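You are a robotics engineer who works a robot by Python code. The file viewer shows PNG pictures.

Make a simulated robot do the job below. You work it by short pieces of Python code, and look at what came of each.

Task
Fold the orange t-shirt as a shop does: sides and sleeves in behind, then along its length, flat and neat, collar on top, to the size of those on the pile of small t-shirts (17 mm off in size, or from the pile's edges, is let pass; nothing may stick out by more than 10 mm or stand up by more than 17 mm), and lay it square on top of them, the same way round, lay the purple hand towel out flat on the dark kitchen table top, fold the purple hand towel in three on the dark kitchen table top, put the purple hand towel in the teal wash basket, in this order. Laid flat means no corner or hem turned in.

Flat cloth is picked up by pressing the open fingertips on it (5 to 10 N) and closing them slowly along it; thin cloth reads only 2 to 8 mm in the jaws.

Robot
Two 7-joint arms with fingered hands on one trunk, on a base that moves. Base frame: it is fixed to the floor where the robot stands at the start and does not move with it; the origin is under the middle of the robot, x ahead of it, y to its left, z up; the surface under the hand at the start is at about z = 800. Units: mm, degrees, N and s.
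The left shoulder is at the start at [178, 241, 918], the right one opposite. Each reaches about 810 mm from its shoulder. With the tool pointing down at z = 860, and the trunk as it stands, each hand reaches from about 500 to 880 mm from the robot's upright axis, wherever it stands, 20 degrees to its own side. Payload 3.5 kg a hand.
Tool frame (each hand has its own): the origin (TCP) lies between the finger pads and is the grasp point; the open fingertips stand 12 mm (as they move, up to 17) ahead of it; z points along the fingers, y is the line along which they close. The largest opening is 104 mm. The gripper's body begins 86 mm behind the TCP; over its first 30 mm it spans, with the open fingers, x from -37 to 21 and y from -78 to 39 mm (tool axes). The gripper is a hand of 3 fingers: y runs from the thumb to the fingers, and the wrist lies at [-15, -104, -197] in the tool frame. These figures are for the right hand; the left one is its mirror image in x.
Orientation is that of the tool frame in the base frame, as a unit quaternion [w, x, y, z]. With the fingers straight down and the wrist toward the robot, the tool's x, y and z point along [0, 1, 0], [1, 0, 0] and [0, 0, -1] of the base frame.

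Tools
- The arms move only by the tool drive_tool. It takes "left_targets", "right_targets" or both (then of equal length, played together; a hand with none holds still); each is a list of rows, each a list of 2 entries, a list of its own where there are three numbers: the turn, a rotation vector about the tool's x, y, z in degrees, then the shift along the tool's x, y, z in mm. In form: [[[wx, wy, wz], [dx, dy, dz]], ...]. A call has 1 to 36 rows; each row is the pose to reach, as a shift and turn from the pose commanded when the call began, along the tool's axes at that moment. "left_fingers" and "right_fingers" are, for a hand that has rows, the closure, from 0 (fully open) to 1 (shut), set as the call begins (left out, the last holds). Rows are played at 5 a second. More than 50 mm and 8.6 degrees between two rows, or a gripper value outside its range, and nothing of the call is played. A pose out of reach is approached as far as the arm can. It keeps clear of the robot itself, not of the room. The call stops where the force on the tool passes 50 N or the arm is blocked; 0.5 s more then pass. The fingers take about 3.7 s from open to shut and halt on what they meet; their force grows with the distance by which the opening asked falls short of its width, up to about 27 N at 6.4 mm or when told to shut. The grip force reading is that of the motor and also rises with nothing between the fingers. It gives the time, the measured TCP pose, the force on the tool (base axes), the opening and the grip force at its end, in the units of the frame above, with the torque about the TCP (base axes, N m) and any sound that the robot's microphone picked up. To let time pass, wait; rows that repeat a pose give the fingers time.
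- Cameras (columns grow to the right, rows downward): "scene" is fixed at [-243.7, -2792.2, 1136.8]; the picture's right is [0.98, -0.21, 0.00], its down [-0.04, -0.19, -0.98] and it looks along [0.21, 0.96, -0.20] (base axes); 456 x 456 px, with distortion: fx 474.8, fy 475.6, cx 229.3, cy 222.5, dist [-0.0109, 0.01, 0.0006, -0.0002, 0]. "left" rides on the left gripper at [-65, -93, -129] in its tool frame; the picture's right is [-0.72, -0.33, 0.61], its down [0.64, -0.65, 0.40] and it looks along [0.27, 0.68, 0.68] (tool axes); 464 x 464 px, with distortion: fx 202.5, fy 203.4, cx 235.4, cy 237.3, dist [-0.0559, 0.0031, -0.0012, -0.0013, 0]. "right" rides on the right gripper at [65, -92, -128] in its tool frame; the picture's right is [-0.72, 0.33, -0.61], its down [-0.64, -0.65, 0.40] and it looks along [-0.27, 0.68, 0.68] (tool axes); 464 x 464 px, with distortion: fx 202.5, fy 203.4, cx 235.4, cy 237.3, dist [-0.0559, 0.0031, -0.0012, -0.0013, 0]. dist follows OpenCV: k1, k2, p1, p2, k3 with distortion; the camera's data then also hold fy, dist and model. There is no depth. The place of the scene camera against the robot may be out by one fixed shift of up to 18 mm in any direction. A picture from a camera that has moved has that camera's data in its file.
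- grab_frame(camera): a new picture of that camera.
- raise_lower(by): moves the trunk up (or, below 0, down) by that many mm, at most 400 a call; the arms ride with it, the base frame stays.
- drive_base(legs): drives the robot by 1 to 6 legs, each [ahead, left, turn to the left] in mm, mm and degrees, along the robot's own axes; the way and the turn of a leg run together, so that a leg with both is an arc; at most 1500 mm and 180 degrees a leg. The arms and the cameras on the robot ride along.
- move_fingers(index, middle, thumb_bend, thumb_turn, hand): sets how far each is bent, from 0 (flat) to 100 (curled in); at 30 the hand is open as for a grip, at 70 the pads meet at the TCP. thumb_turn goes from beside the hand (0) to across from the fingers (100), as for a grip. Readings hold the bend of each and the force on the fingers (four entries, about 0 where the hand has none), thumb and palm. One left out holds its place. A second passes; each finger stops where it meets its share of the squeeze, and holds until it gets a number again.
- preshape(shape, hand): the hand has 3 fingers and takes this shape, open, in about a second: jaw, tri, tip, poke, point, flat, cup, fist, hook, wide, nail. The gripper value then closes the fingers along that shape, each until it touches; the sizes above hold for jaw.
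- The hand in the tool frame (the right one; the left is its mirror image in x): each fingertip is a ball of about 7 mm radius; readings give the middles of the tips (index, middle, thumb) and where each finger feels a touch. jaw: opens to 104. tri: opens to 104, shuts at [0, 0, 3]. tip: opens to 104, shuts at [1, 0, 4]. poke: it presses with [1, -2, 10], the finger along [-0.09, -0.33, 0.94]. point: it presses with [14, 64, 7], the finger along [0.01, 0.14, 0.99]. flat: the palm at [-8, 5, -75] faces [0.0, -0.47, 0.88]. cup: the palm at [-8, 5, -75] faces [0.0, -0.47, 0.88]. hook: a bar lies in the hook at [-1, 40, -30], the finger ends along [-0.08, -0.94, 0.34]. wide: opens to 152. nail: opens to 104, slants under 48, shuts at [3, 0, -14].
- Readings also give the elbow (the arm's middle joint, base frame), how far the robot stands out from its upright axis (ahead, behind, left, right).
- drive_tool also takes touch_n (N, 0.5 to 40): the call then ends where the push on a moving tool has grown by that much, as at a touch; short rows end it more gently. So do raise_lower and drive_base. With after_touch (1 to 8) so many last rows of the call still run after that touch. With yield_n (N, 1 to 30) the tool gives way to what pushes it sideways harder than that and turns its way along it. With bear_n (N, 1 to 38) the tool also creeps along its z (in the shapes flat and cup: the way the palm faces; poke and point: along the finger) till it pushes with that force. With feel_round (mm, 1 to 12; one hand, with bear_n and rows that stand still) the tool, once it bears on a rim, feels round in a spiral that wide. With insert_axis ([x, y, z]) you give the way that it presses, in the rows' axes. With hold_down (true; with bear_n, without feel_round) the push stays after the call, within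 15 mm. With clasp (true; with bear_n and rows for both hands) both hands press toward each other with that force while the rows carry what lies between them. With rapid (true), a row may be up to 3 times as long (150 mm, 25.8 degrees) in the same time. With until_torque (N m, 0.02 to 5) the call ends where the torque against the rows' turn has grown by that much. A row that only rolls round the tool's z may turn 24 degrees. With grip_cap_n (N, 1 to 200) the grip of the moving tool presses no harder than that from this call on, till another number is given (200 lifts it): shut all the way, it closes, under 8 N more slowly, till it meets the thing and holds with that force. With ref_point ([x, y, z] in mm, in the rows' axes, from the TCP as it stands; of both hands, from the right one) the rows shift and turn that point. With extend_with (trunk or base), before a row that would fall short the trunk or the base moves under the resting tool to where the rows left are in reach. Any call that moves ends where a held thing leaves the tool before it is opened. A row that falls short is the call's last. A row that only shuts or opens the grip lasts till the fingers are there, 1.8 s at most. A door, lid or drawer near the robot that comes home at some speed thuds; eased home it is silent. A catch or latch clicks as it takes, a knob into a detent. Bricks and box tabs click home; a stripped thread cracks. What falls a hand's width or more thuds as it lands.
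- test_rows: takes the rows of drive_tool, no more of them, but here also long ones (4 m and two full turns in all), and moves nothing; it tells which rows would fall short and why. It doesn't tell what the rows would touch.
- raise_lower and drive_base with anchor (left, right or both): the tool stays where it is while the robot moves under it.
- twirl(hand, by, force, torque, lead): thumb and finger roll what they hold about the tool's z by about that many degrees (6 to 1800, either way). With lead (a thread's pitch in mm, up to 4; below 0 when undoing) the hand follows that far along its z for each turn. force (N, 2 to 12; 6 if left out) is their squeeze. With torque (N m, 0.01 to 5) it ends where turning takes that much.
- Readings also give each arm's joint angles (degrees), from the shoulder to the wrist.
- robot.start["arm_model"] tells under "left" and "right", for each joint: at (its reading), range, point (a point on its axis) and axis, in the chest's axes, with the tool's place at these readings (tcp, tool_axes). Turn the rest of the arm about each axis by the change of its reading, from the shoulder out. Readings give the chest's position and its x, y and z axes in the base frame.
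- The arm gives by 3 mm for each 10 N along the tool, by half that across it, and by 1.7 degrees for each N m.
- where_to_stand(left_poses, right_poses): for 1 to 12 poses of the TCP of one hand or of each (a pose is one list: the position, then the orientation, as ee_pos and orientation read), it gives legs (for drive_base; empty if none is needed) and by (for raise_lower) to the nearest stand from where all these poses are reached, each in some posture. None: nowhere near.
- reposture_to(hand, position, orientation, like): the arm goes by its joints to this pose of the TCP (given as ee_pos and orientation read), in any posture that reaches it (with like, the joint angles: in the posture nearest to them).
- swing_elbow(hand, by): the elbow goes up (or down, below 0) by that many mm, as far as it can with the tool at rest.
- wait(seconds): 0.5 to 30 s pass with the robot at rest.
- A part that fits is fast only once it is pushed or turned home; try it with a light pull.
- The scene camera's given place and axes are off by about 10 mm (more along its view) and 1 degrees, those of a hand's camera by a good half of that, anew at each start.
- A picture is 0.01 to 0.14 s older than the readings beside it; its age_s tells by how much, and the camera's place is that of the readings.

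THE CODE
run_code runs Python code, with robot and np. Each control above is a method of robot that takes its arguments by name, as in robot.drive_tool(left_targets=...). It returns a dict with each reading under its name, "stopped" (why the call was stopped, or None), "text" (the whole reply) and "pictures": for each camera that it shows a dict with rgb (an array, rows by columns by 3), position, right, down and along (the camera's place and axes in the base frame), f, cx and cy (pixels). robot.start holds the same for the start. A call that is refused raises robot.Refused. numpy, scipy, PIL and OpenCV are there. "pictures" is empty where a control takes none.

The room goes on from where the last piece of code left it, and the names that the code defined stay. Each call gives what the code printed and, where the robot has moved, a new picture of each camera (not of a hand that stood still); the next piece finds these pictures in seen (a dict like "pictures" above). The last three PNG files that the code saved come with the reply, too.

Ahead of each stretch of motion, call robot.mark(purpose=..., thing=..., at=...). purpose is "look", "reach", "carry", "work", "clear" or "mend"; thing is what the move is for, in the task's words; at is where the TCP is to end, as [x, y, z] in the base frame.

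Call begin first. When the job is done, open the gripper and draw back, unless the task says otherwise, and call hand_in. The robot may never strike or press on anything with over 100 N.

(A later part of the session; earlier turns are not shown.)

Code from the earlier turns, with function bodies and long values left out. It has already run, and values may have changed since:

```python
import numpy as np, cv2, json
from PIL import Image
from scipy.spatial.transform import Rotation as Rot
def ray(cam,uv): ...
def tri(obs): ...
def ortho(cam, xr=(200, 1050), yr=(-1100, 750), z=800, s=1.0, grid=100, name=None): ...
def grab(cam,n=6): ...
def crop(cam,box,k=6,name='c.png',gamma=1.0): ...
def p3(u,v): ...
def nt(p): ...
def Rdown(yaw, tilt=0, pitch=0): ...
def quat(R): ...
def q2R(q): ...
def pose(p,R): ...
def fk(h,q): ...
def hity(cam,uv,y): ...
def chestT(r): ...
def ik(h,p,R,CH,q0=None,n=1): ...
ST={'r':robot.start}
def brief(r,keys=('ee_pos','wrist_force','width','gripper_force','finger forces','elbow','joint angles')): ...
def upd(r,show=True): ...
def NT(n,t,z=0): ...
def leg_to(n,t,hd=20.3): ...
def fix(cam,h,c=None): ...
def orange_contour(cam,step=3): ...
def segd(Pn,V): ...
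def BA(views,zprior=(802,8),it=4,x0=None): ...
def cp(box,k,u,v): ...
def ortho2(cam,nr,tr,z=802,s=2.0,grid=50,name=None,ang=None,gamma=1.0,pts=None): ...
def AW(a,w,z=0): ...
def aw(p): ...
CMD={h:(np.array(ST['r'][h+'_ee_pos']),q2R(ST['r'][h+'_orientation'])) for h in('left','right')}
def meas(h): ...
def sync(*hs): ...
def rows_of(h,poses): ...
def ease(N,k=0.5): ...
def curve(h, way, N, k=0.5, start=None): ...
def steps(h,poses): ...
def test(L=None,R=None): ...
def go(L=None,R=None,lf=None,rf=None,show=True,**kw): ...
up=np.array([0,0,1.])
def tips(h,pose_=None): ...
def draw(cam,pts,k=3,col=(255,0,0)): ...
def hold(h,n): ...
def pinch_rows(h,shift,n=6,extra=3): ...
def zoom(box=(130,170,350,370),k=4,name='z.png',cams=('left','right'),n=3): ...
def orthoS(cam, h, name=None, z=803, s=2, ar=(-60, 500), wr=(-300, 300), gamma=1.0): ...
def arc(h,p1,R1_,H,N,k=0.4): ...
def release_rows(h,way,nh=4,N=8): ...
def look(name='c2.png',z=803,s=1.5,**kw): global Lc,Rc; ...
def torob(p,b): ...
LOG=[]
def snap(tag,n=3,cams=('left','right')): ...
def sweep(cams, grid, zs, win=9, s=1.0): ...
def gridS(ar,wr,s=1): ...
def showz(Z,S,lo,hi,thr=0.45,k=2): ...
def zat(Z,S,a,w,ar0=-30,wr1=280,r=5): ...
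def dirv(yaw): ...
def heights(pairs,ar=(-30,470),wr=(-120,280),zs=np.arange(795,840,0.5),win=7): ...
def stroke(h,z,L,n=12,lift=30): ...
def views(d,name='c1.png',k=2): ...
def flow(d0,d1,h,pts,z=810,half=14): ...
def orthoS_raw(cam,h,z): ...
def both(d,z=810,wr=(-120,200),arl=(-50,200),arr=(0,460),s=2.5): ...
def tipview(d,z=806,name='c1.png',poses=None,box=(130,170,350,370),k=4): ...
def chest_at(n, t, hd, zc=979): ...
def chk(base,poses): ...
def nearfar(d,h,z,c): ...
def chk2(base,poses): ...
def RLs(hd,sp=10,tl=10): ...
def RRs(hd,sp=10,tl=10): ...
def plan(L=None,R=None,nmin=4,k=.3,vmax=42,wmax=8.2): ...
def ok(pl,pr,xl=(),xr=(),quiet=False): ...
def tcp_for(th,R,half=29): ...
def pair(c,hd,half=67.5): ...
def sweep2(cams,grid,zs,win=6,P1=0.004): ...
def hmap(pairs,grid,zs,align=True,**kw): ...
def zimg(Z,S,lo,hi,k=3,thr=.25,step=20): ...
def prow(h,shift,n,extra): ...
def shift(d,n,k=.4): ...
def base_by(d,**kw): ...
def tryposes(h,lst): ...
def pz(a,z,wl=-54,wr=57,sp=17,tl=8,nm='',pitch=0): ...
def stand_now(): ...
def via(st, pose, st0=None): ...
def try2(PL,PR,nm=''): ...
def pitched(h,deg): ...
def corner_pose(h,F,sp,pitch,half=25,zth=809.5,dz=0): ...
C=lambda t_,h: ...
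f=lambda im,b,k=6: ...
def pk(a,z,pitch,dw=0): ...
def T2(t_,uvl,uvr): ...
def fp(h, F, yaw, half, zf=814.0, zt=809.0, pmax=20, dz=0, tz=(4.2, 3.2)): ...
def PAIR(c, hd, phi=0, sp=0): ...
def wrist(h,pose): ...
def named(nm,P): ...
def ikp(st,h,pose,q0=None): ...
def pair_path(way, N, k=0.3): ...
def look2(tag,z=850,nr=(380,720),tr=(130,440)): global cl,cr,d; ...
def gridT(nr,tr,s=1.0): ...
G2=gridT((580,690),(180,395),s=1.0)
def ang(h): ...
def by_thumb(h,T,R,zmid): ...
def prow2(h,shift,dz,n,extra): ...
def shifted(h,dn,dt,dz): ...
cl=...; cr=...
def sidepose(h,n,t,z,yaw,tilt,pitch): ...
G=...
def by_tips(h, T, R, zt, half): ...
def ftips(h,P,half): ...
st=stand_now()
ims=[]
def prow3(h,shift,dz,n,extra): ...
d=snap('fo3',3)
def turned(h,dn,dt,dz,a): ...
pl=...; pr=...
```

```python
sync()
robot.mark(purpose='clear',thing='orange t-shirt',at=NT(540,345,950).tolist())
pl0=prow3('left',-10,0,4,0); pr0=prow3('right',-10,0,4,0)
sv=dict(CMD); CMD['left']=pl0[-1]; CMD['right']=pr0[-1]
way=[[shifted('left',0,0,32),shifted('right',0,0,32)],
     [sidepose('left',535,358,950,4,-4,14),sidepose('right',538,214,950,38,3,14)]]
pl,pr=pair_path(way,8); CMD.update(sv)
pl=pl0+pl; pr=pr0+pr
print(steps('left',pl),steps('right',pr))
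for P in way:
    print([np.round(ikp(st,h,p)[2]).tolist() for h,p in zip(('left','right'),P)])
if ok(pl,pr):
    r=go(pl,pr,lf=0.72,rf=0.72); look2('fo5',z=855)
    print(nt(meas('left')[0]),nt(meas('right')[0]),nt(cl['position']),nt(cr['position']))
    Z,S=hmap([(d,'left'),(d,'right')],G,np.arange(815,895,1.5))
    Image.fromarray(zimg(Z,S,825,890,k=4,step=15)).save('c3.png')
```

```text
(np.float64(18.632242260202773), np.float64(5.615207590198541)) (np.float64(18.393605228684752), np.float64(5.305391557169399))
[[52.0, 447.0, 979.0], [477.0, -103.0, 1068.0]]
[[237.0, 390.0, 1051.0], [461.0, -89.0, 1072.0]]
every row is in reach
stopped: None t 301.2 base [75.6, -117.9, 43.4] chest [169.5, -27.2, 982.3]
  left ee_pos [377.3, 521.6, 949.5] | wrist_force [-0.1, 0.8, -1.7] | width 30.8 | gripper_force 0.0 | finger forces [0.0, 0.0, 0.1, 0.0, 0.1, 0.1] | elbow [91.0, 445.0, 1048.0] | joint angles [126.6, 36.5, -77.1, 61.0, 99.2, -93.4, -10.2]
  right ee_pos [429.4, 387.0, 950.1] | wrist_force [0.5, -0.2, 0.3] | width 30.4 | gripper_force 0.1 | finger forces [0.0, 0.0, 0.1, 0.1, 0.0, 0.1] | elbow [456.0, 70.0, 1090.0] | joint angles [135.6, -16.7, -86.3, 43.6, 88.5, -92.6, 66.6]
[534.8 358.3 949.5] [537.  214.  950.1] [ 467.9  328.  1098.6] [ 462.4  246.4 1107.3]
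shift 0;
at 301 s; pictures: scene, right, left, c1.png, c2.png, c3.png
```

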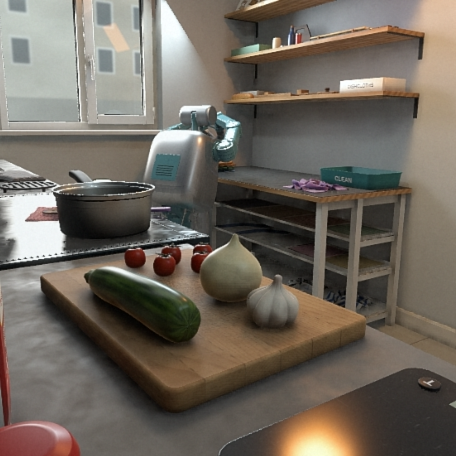

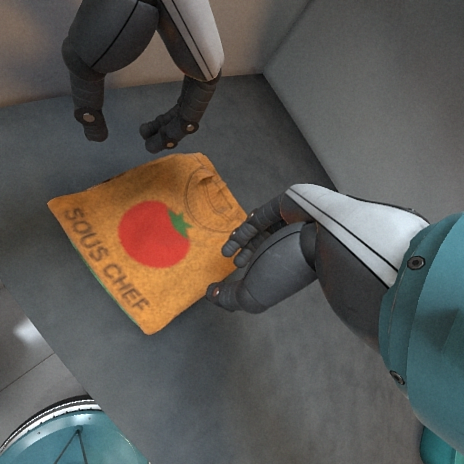

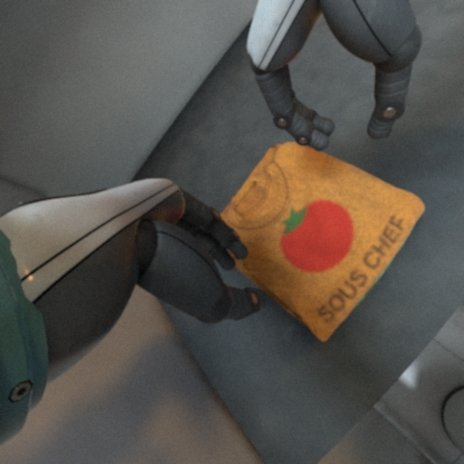

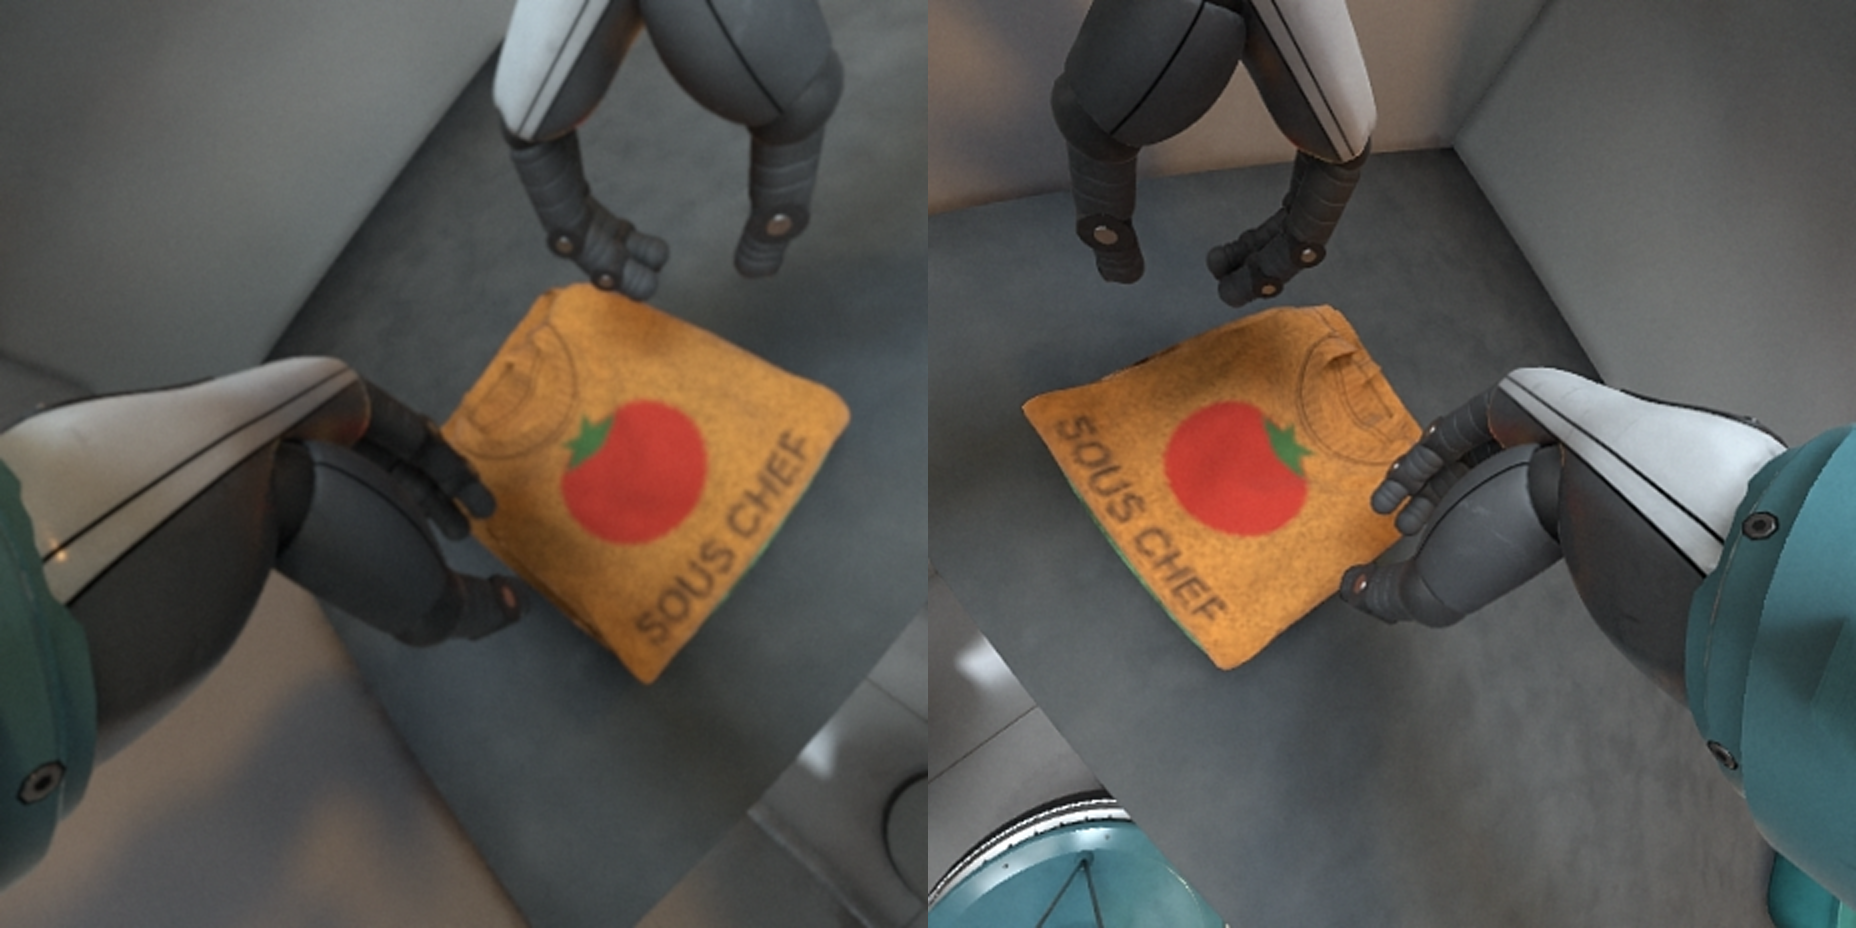

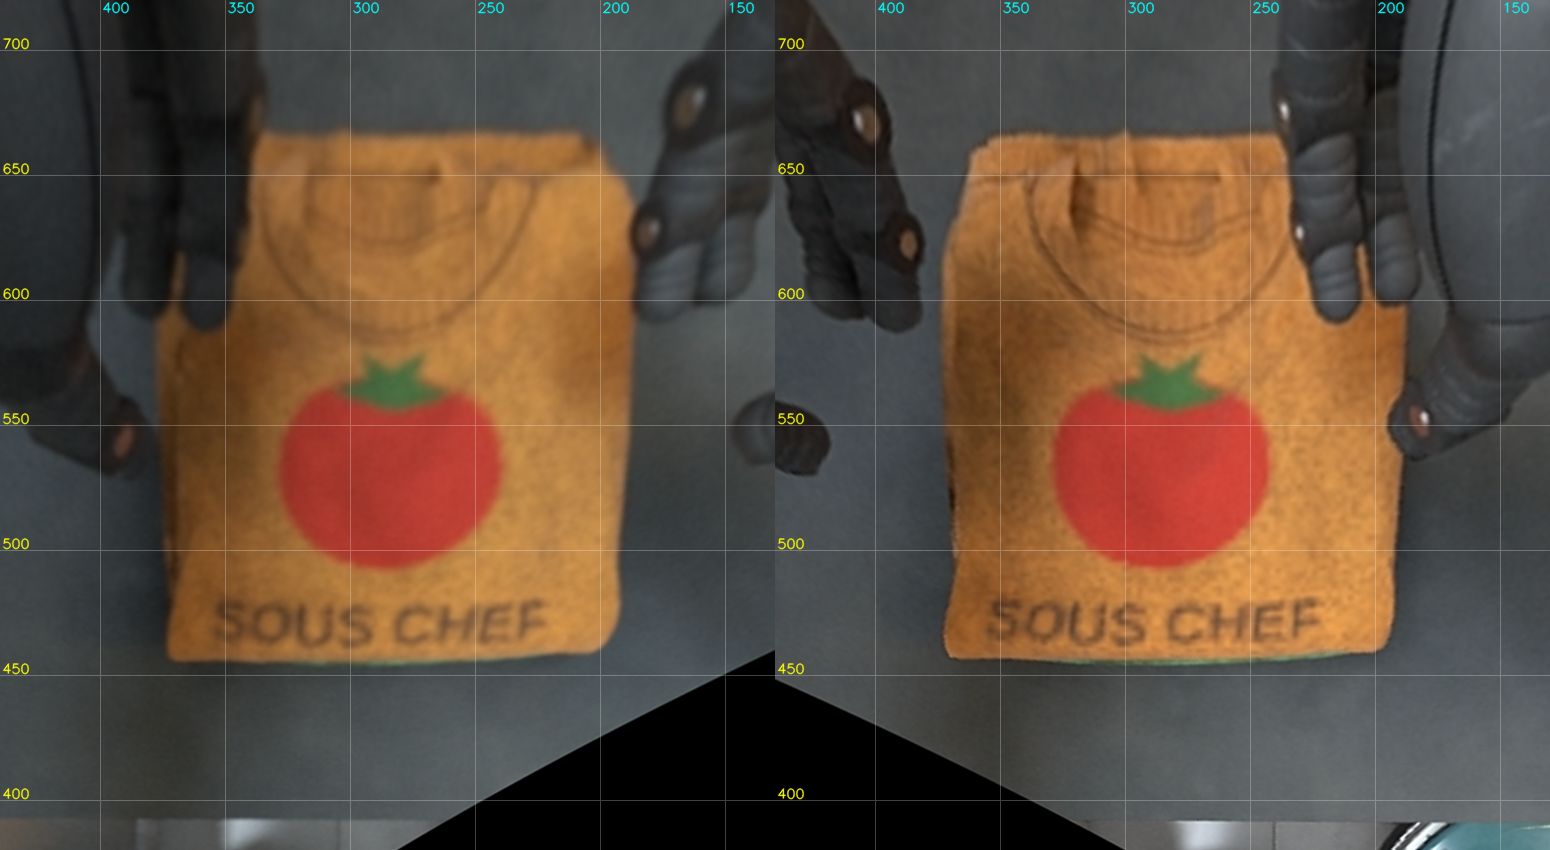

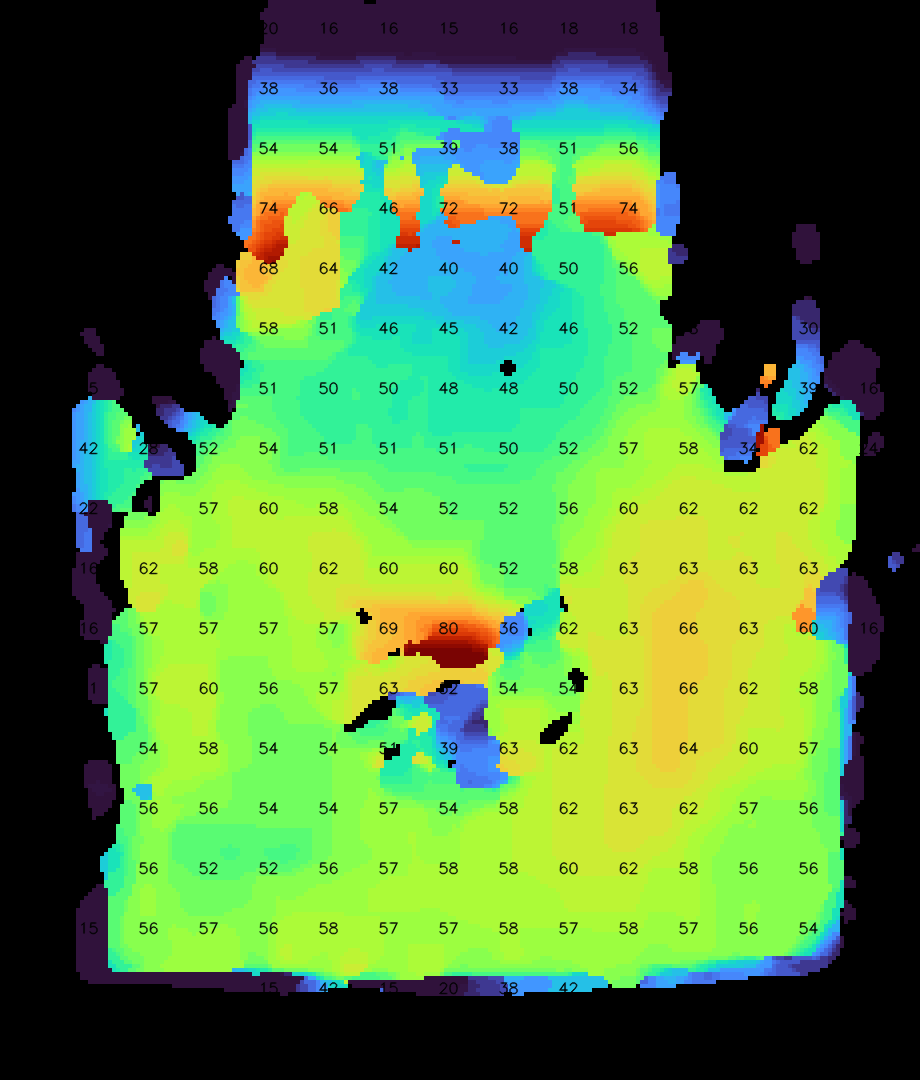

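```python
dd={h:grab(h,10) for h in('left','right')}
cl=fix(dd['left'],'left');cr=fix(dd['right'],'right')
ims=[]
for z in(842,852,862):
    ims.append(np.hstack([ortho2(c,(615,695),(180,390),z=z,s=4.4,grid=20,gamma=1.2) for c in(cl,cr)]))
Image.fromarray(np.vstack(ims)).save('c1.png')
a=cv2.resize(dd['left']['rgb'][130:250,205:325],None,fx=8,fy=8,interpolation=cv2.INTER_CUBIC); b=cv2.resize(dd['right']['rgb'][135:255,150:270],None,fx=8,fy=8,interpolation=cv2.INTER_CUBIC)
Image.fromarray(np.hstack([a,b])).save('c2.png')
```

```text
at 301 s; pictures: c1.png, c2.png
```

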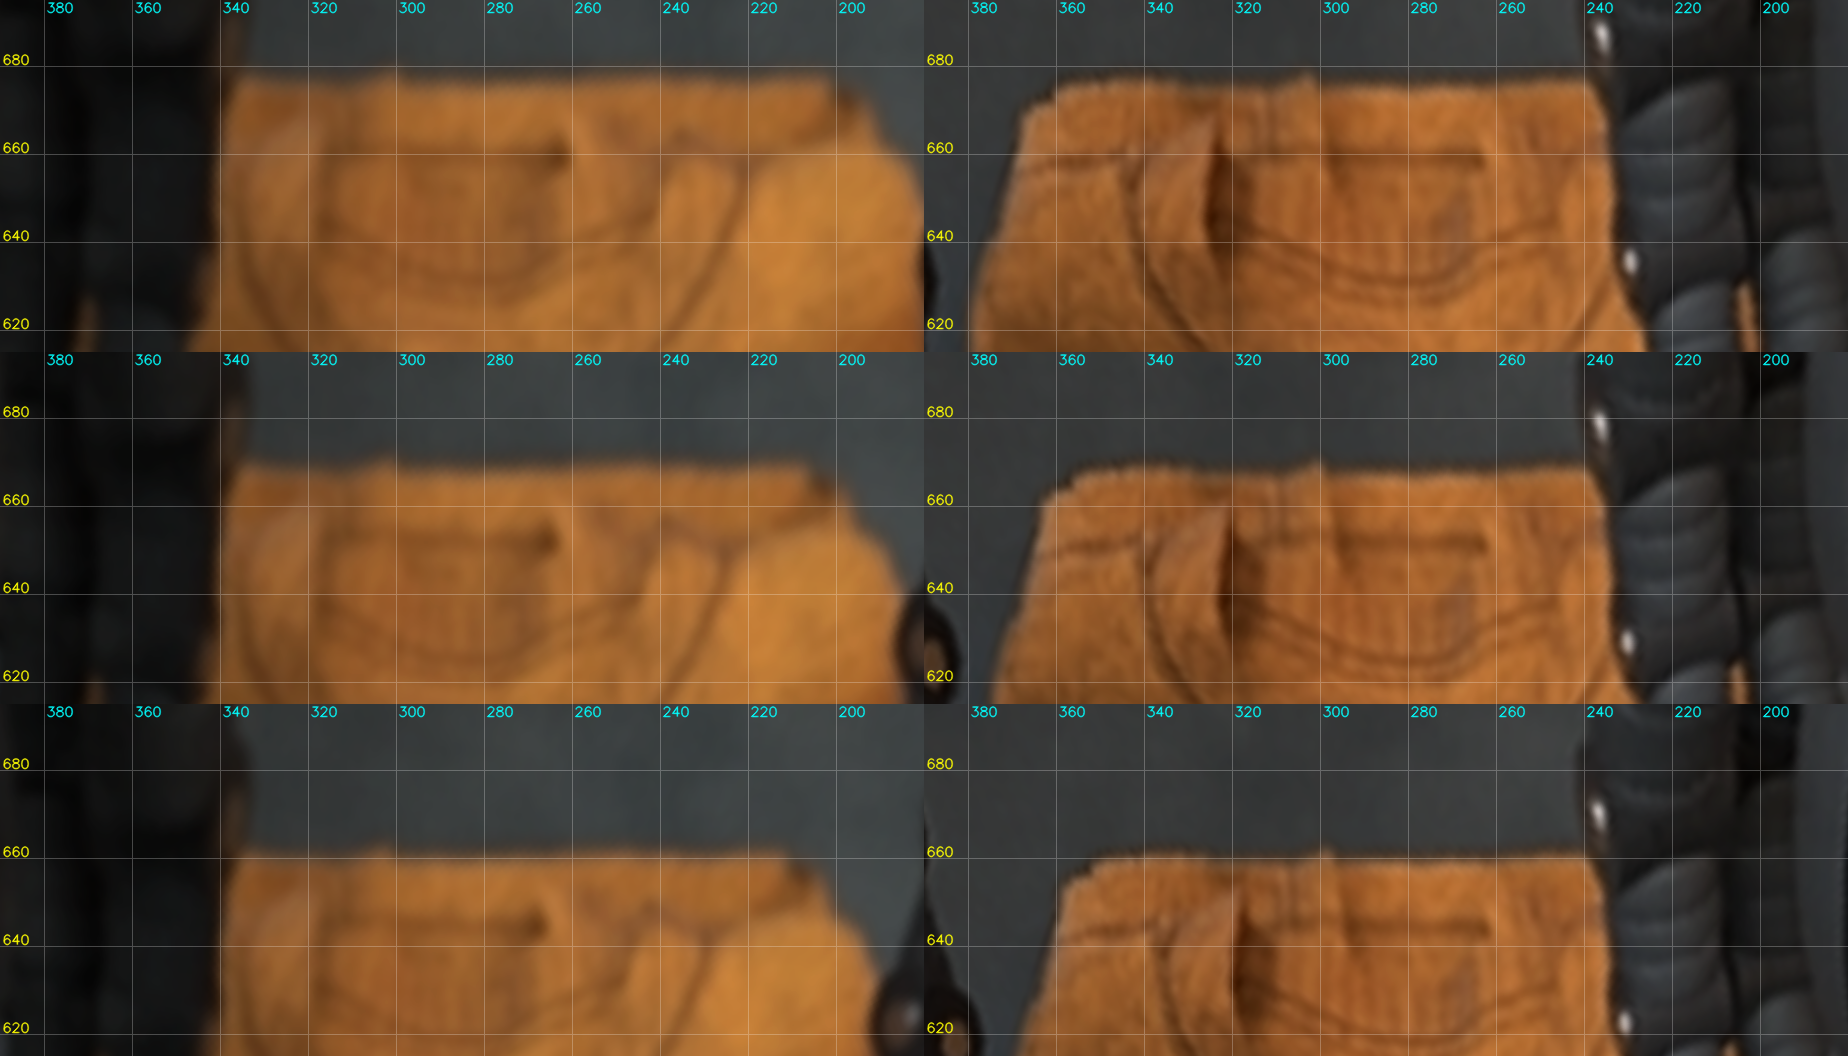

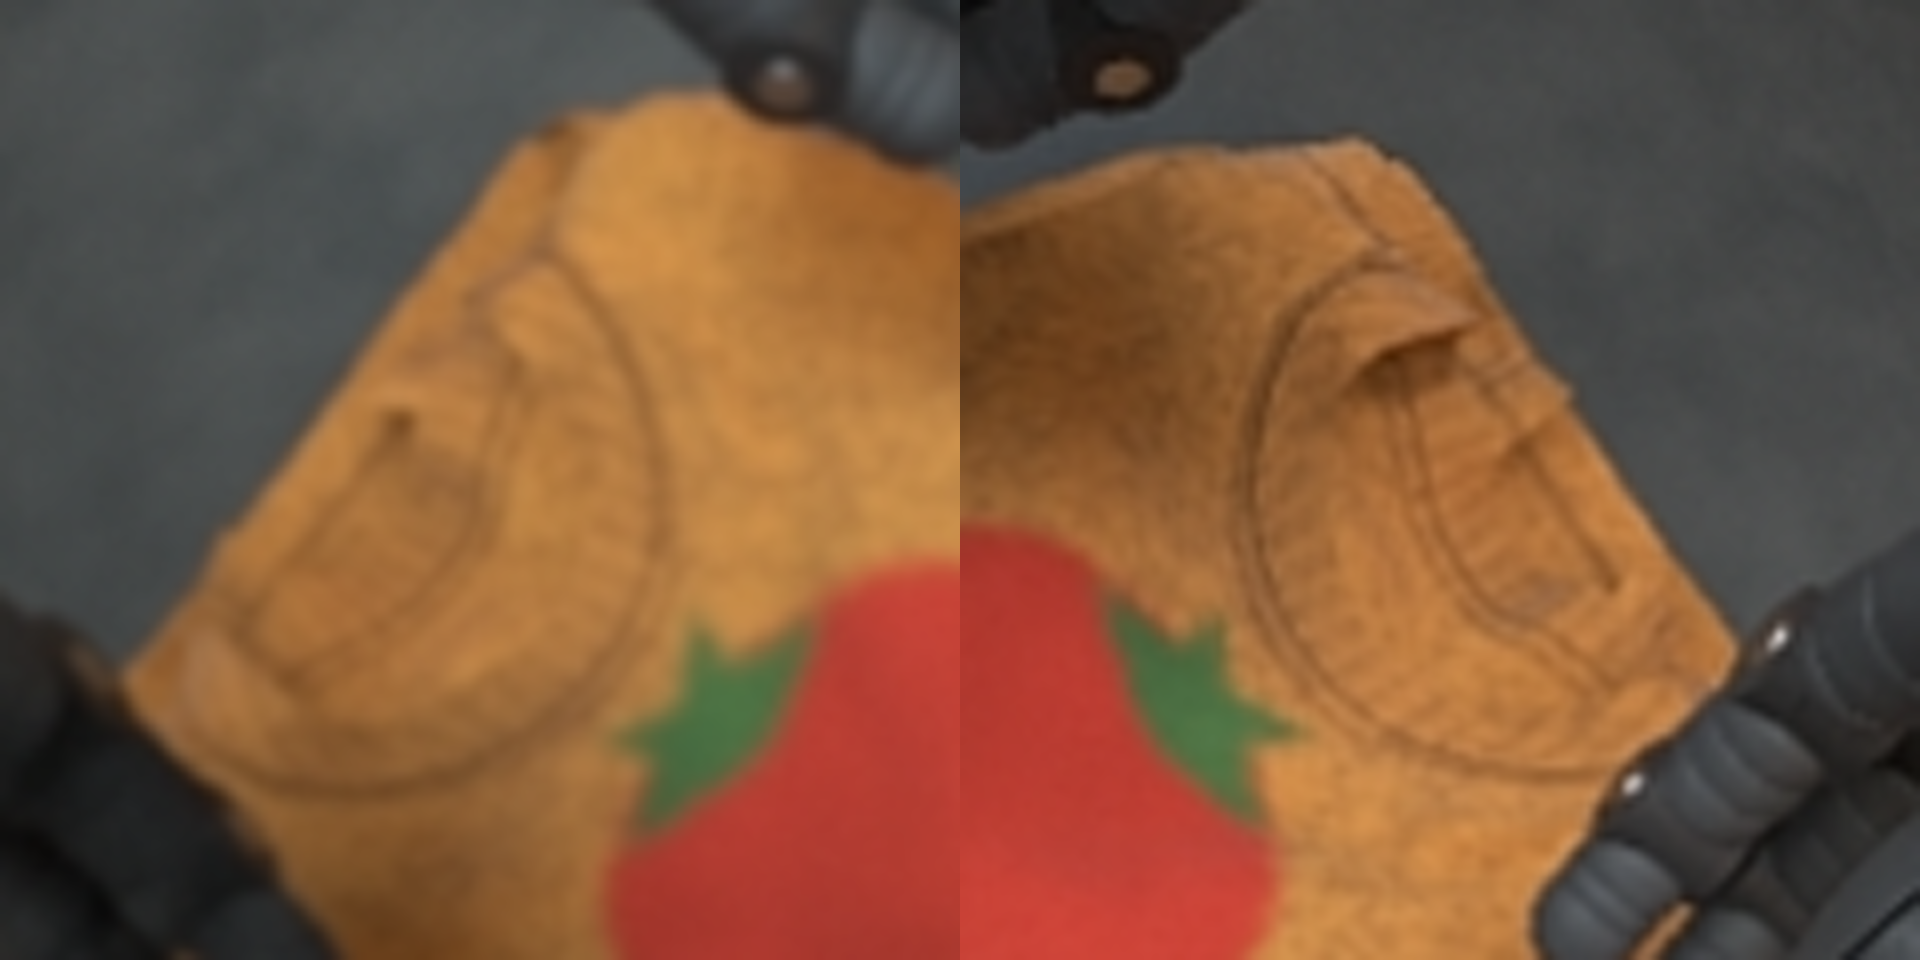

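```python
st=stand_now()
for pit in(4,-3):
  for n,z in((632,890),(632,868),(660,895),(695,875)):
    out=[]
    for h,p in(('left',sidepose('left',n,348,z,8,-3,pit)),('right',sidepose('right',n,220,z,36,3,pit))):
        e,q,el=ikp(st,h,p); out.append(f"{h[0]} e{e:.0f} j2 {q[1]:.0f} j4 {q[3]:.0f} j6 {q[5]:.0f} j7 {q[6]:.0f} el{np.round(el).astype(int).tolist()} wr{np.round(nt(wrist(h,p))).astype(int).tolist()[:2]}")
    print(pit,n,z,' | '.join(out))
```

```text
4 632 890 l e0 j2 28 j4 52 j6 -77 j7 -11 el[284, 362, 1007] wr[550, 392] | r e0 j2 -15 j4 42 j6 -80 j7 66 el[476, -96, 1052] wr[552, 171]
4 632 868 l e0 j2 30 j4 54 j6 -74 j7 -11 el[280, 368, 999] wr[550, 392] | r e0 j2 -13 j4 45 j6 -78 j7 68 el[483, -99, 1042] wr[552, 171]
4 660 895 l e0 j2 18 j4 33 j6 -78 j7 -20 el[318, 322, 1020] wr[578, 392] | r e0 j2 -20 j4 26 j6 -78 j7 55 el[457, -75, 1045] wr[580, 171]
4 695 875 l e13 j2 6 j4 11 j6 -75 j7 -31 el[347, 270, 1025] wr[613, 392] | r e9 j2 -23 j4 14 j6 -73 j7 47 el[449, -63, 1026] wr[615, 171]
-3 632 890 l e0 j2 34 j4 62 j6 -71 j7 -8 el[262, 384, 987] wr[526, 397] | r e0 j2 -11 j4 54 j6 -78 j7 76 el[488, -111, 1057] wr[529, 165]
-3 632 868 l e0 j2 35 j4 64 j6 -68 j7 -7 el[257, 388, 979] wr[526, 397] | r e0 j2 -10 j4 56 j6 -77 j7 78 el[493, -113, 1046] wr[529, 165]
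-3 660 895 l e0 j2 27 j4 49 j6 -70 j7 -14 el[289, 359, 1003] wr[554, 397] | r e0 j2 -13 j4 45 j6 -76 j7 69 el[483, -103, 1052] wr[557, 165]
-3 695 875 l e0 j2 15 j4 26 j6 -68 j7 -26 el[329, 308, 1010] wr[589, 397] | r e0 j2 -16 j4 32 j6 -71 j7 60 el[475, -87, 1031] wr[592, 165]
at 301 s; pictures: none, as the robot has not moved
```

```python
robot.mark(purpose='mend',thing='orange t-shirt shoulders',at=NT(634,350,872).tolist())
way=[[sidepose('left',632,352,897,8,-3,0),sidepose('right',634,216,897,36,3,0)]]
pl,pr=pair_path(way,7)
if ok(pl,pr):
    r=go(pl,pr,lf=0.83,rf=0.83); d=snap('s2a',6); views(d)
    cl=fix(d['left'],'left');cr=fix(d['right'],'right')
    a=ortho2(cl,(580,700),(180,400),z=854,s=4,grid=20); b=ortho2(cr,(580,700),(180,400),z=854,s=4,grid=20)
    Image.fromarray(np.hstack([a,b])).save('c2.png')
    Z,S=hmap([(d,'left'),(d,'right')],G2,np.arange(828,880,1.0))
    Image.fromarray(zimg(Z,S,835,875,k=7,step=8)).save('c3.png')
    print(np.round(nt(tips('left')),1),np.round(nt(tips('right')),1))
```

```text
every row is in reach
stopped: None t 303.0 base [75.6, -117.9, 43.4] chest [169.7, -27.1, 982.3]
  left ee_pos [470.1, 550.8, 895.9] | wrist_force [-0.2, 0.2, -0.9] | width 16.8 | gripper_force 0.1 | finger forces [0.1, 0.1, 0.0, 0.0, 0.0, 0.0] | elbow [125.0, 442.0, 1010.0] | joint angles [117.4, 30.9, -74.2, 54.4, 92.9, -72.5, -10.9]
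  right ee_pos [518.8, 422.2, 896.8] | wrist_force [-0.5, -0.4, -0.3] | width 19.2 | gripper_force 0.0 | finger forces [0.0, 0.0, 0.0, 0.0, 0.0, 0.0] | elbow [490.0, 65.0, 1058.0] | joint angles [128.8, -11.3, -94.0, 49.2, 73.9, -79.2, 70.9]
shift 0; [[645.9 343.2 892.2]
 [649.9 360.6 891.3]
 [614.8 356.9 892.9]] [[647.2 226.2 892.9]
 [651.7 208.8 892. ]
 [616.6 211.1 893.7]]
at 303 s; pictures: scene, right, left, c1.png, c2.png, c3.png
```

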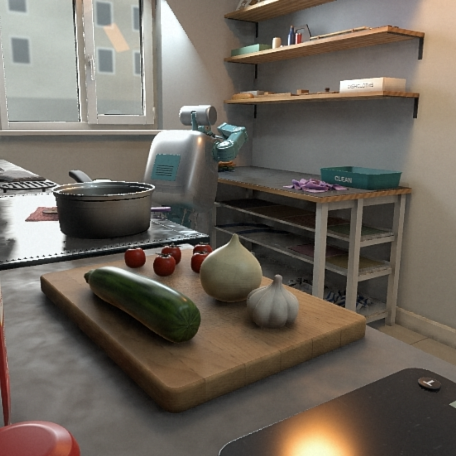

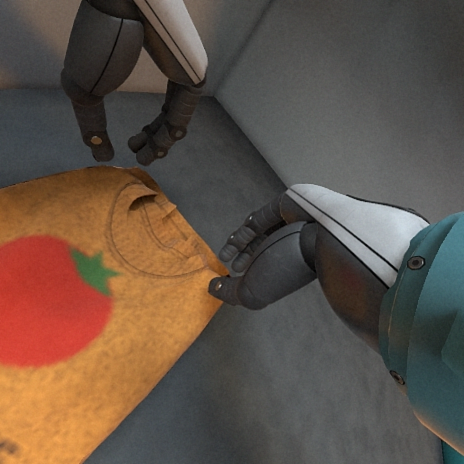

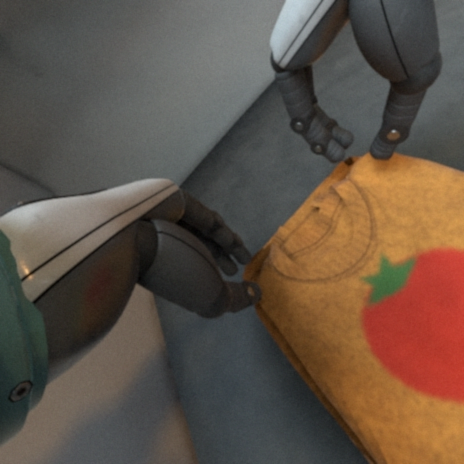

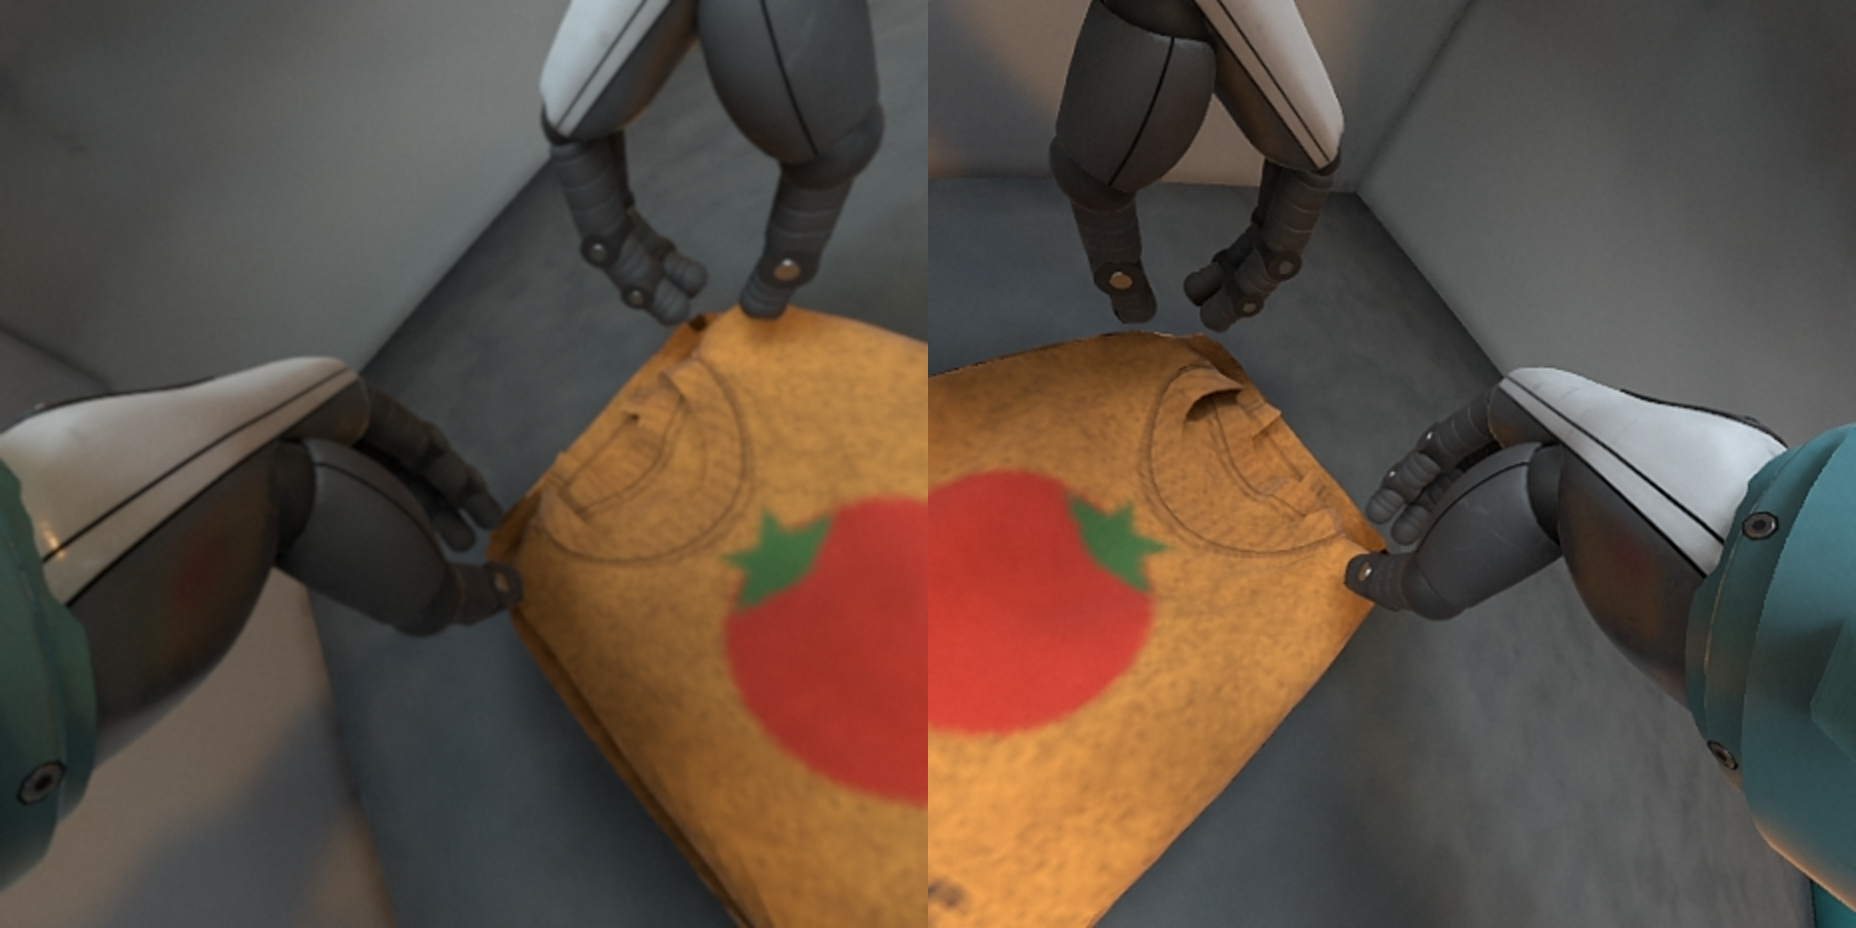

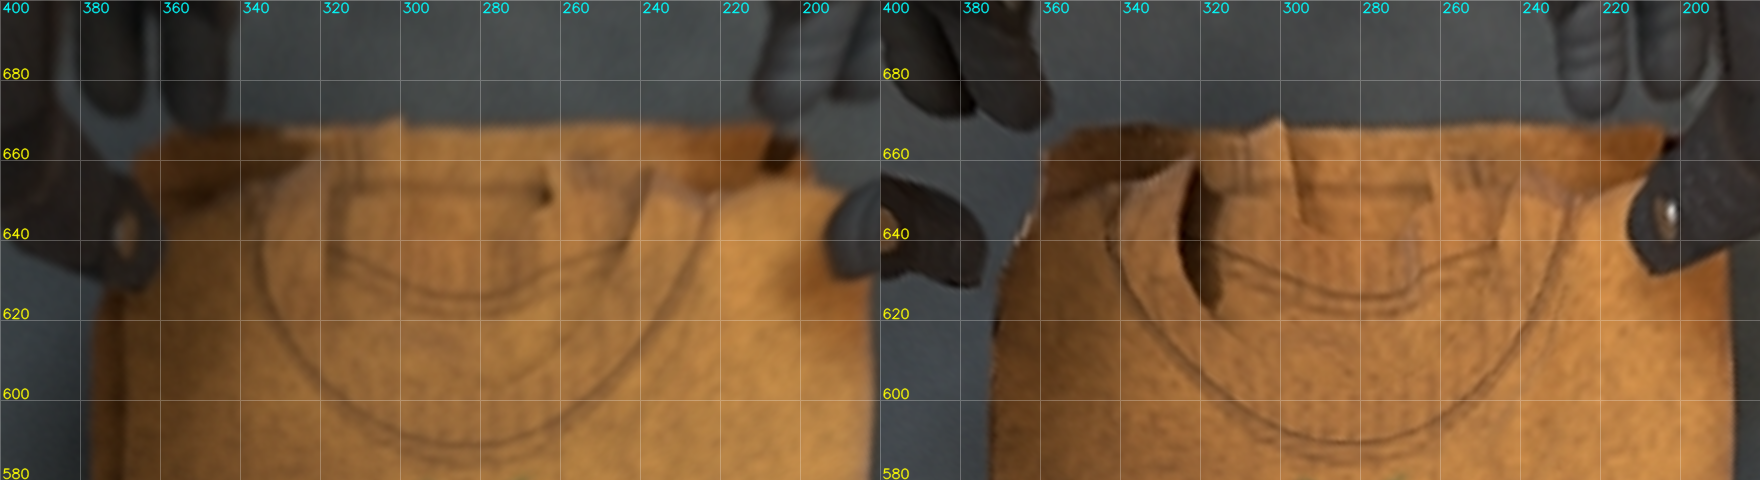

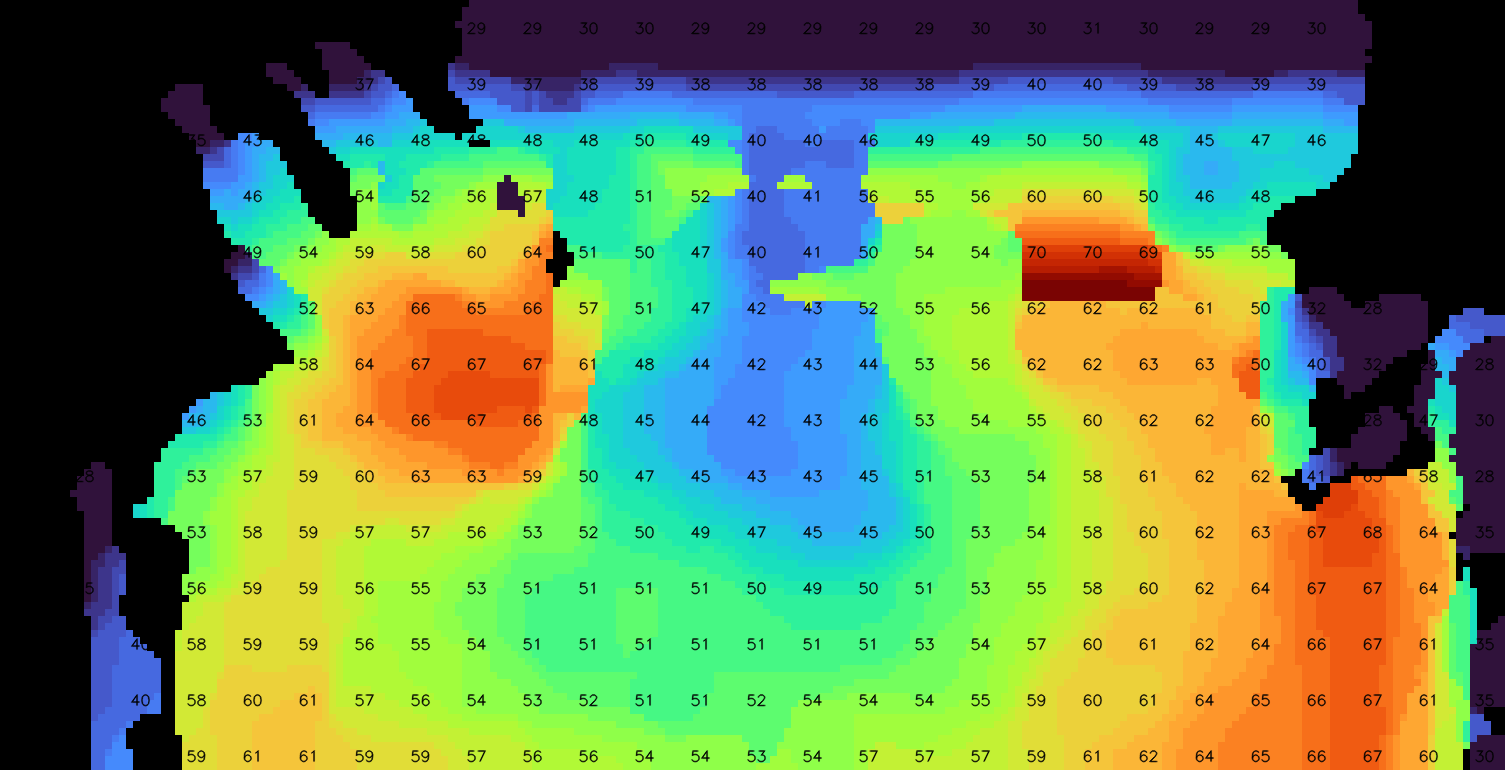

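```python
def by_fing(h,F,R,zf,half):
    sx=-1 if h=='left' else 1
    return NT(F[0],F[1],zf)-R@np.array([-2.5*sx,half,3.8]),R
RL=Rdown(10,-4,2); RR=Rdown(34,2,3)
PL=by_fing('left',(659,343),RL,868,19); PR=by_fing('right',(660,217),RR,864.5,19)
print(np.round(ftips('left',PL,19),1).tolist(),np.round(ftips('right',PR,19),1).tolist(),nt(wrist('left',PL)),nt(wrist('right',PR)))
pl,pr=pair_path([[(PL[0]+up*16+NT(2,0),RL),(PR[0]+up*18+NT(2,0),RR)],[PL,PR]],5)
if ok(pl,pr):
    r=go(pl,pr,lf=0.77,rf=0.77); d=snap('s2b',6); views(d)
    print(np.round(nt(tips('left')),1),np.round(nt(tips('right')),1))
    ims=[]
    for h,o,box in(('left','right',(270,90,420,210)),('right','left',(70,95,220,215))):
        k=6; ims.append(cv2.resize(d[h]['rgb'][box[1]:box[3],box[0]:box[2]],None,fx=k,fy=k,interpolation=cv2.INTER_CUBIC))
    Image.fromarray(np.hstack(ims)).save('c2.png')
    Z,S=hmap([(d,'left'),(d,'right')],G2,np.arange(828,880,1.0))
    Image.fromarray(zimg(Z,S,835,875,k=7,step=8)).save('c3.png')
```

```text
[[657.5, 334.6, 868.4], [660.5, 351.4, 867.6], [621.1, 346.7, 870.3]] [[658.0, 225.3, 864.6], [662.0, 208.7, 864.4], [622.8, 209.6, 867.2]] [ 549.7  390.1 1071.6] [ 555.5  171.2 1070.9]
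every row is in reach
stopped: None t 304.5 base [75.6, -117.9, 43.4] chest [170.3, -26.6, 980.8]
  left ee_pos [480.2, 545.8, 870.9] | wrist_force [0.0, 0.7, 0.0] | width 22.0 | gripper_force 0.1 | finger forces [0.0, 0.0, 0.0, 0.0, 0.0, 0.0] | elbow [136.0, 439.0, 1005.0] | joint angles [117.1, 28.9, -78.1, 52.7, 93.9, -70.7, -8.7]
  right ee_pos [525.9, 423.3, 869.6] | wrist_force [0.0, -0.2, -0.1] | width 25.2 | gripper_force 0.0 | finger forces [0.0, 0.0, 0.0, 0.0, 0.0, 0.0] | elbow [482.0, 75.0, 1040.0] | joint angles [125.9, -13.9, -94.2, 42.9, 74.1, -79.7, 68.4]
[[657.  336.6 865.8]
 [660.1 352.4 865.5]
 [620.1 348.8 869.2]] [[657.4 225.  864.9]
 [659.9 208.1 864.3]
 [620.4 210.4 868.2]]
shift -1;
at 304 s; pictures: scene, right, left, c1.png, c2.png, c3.png
```

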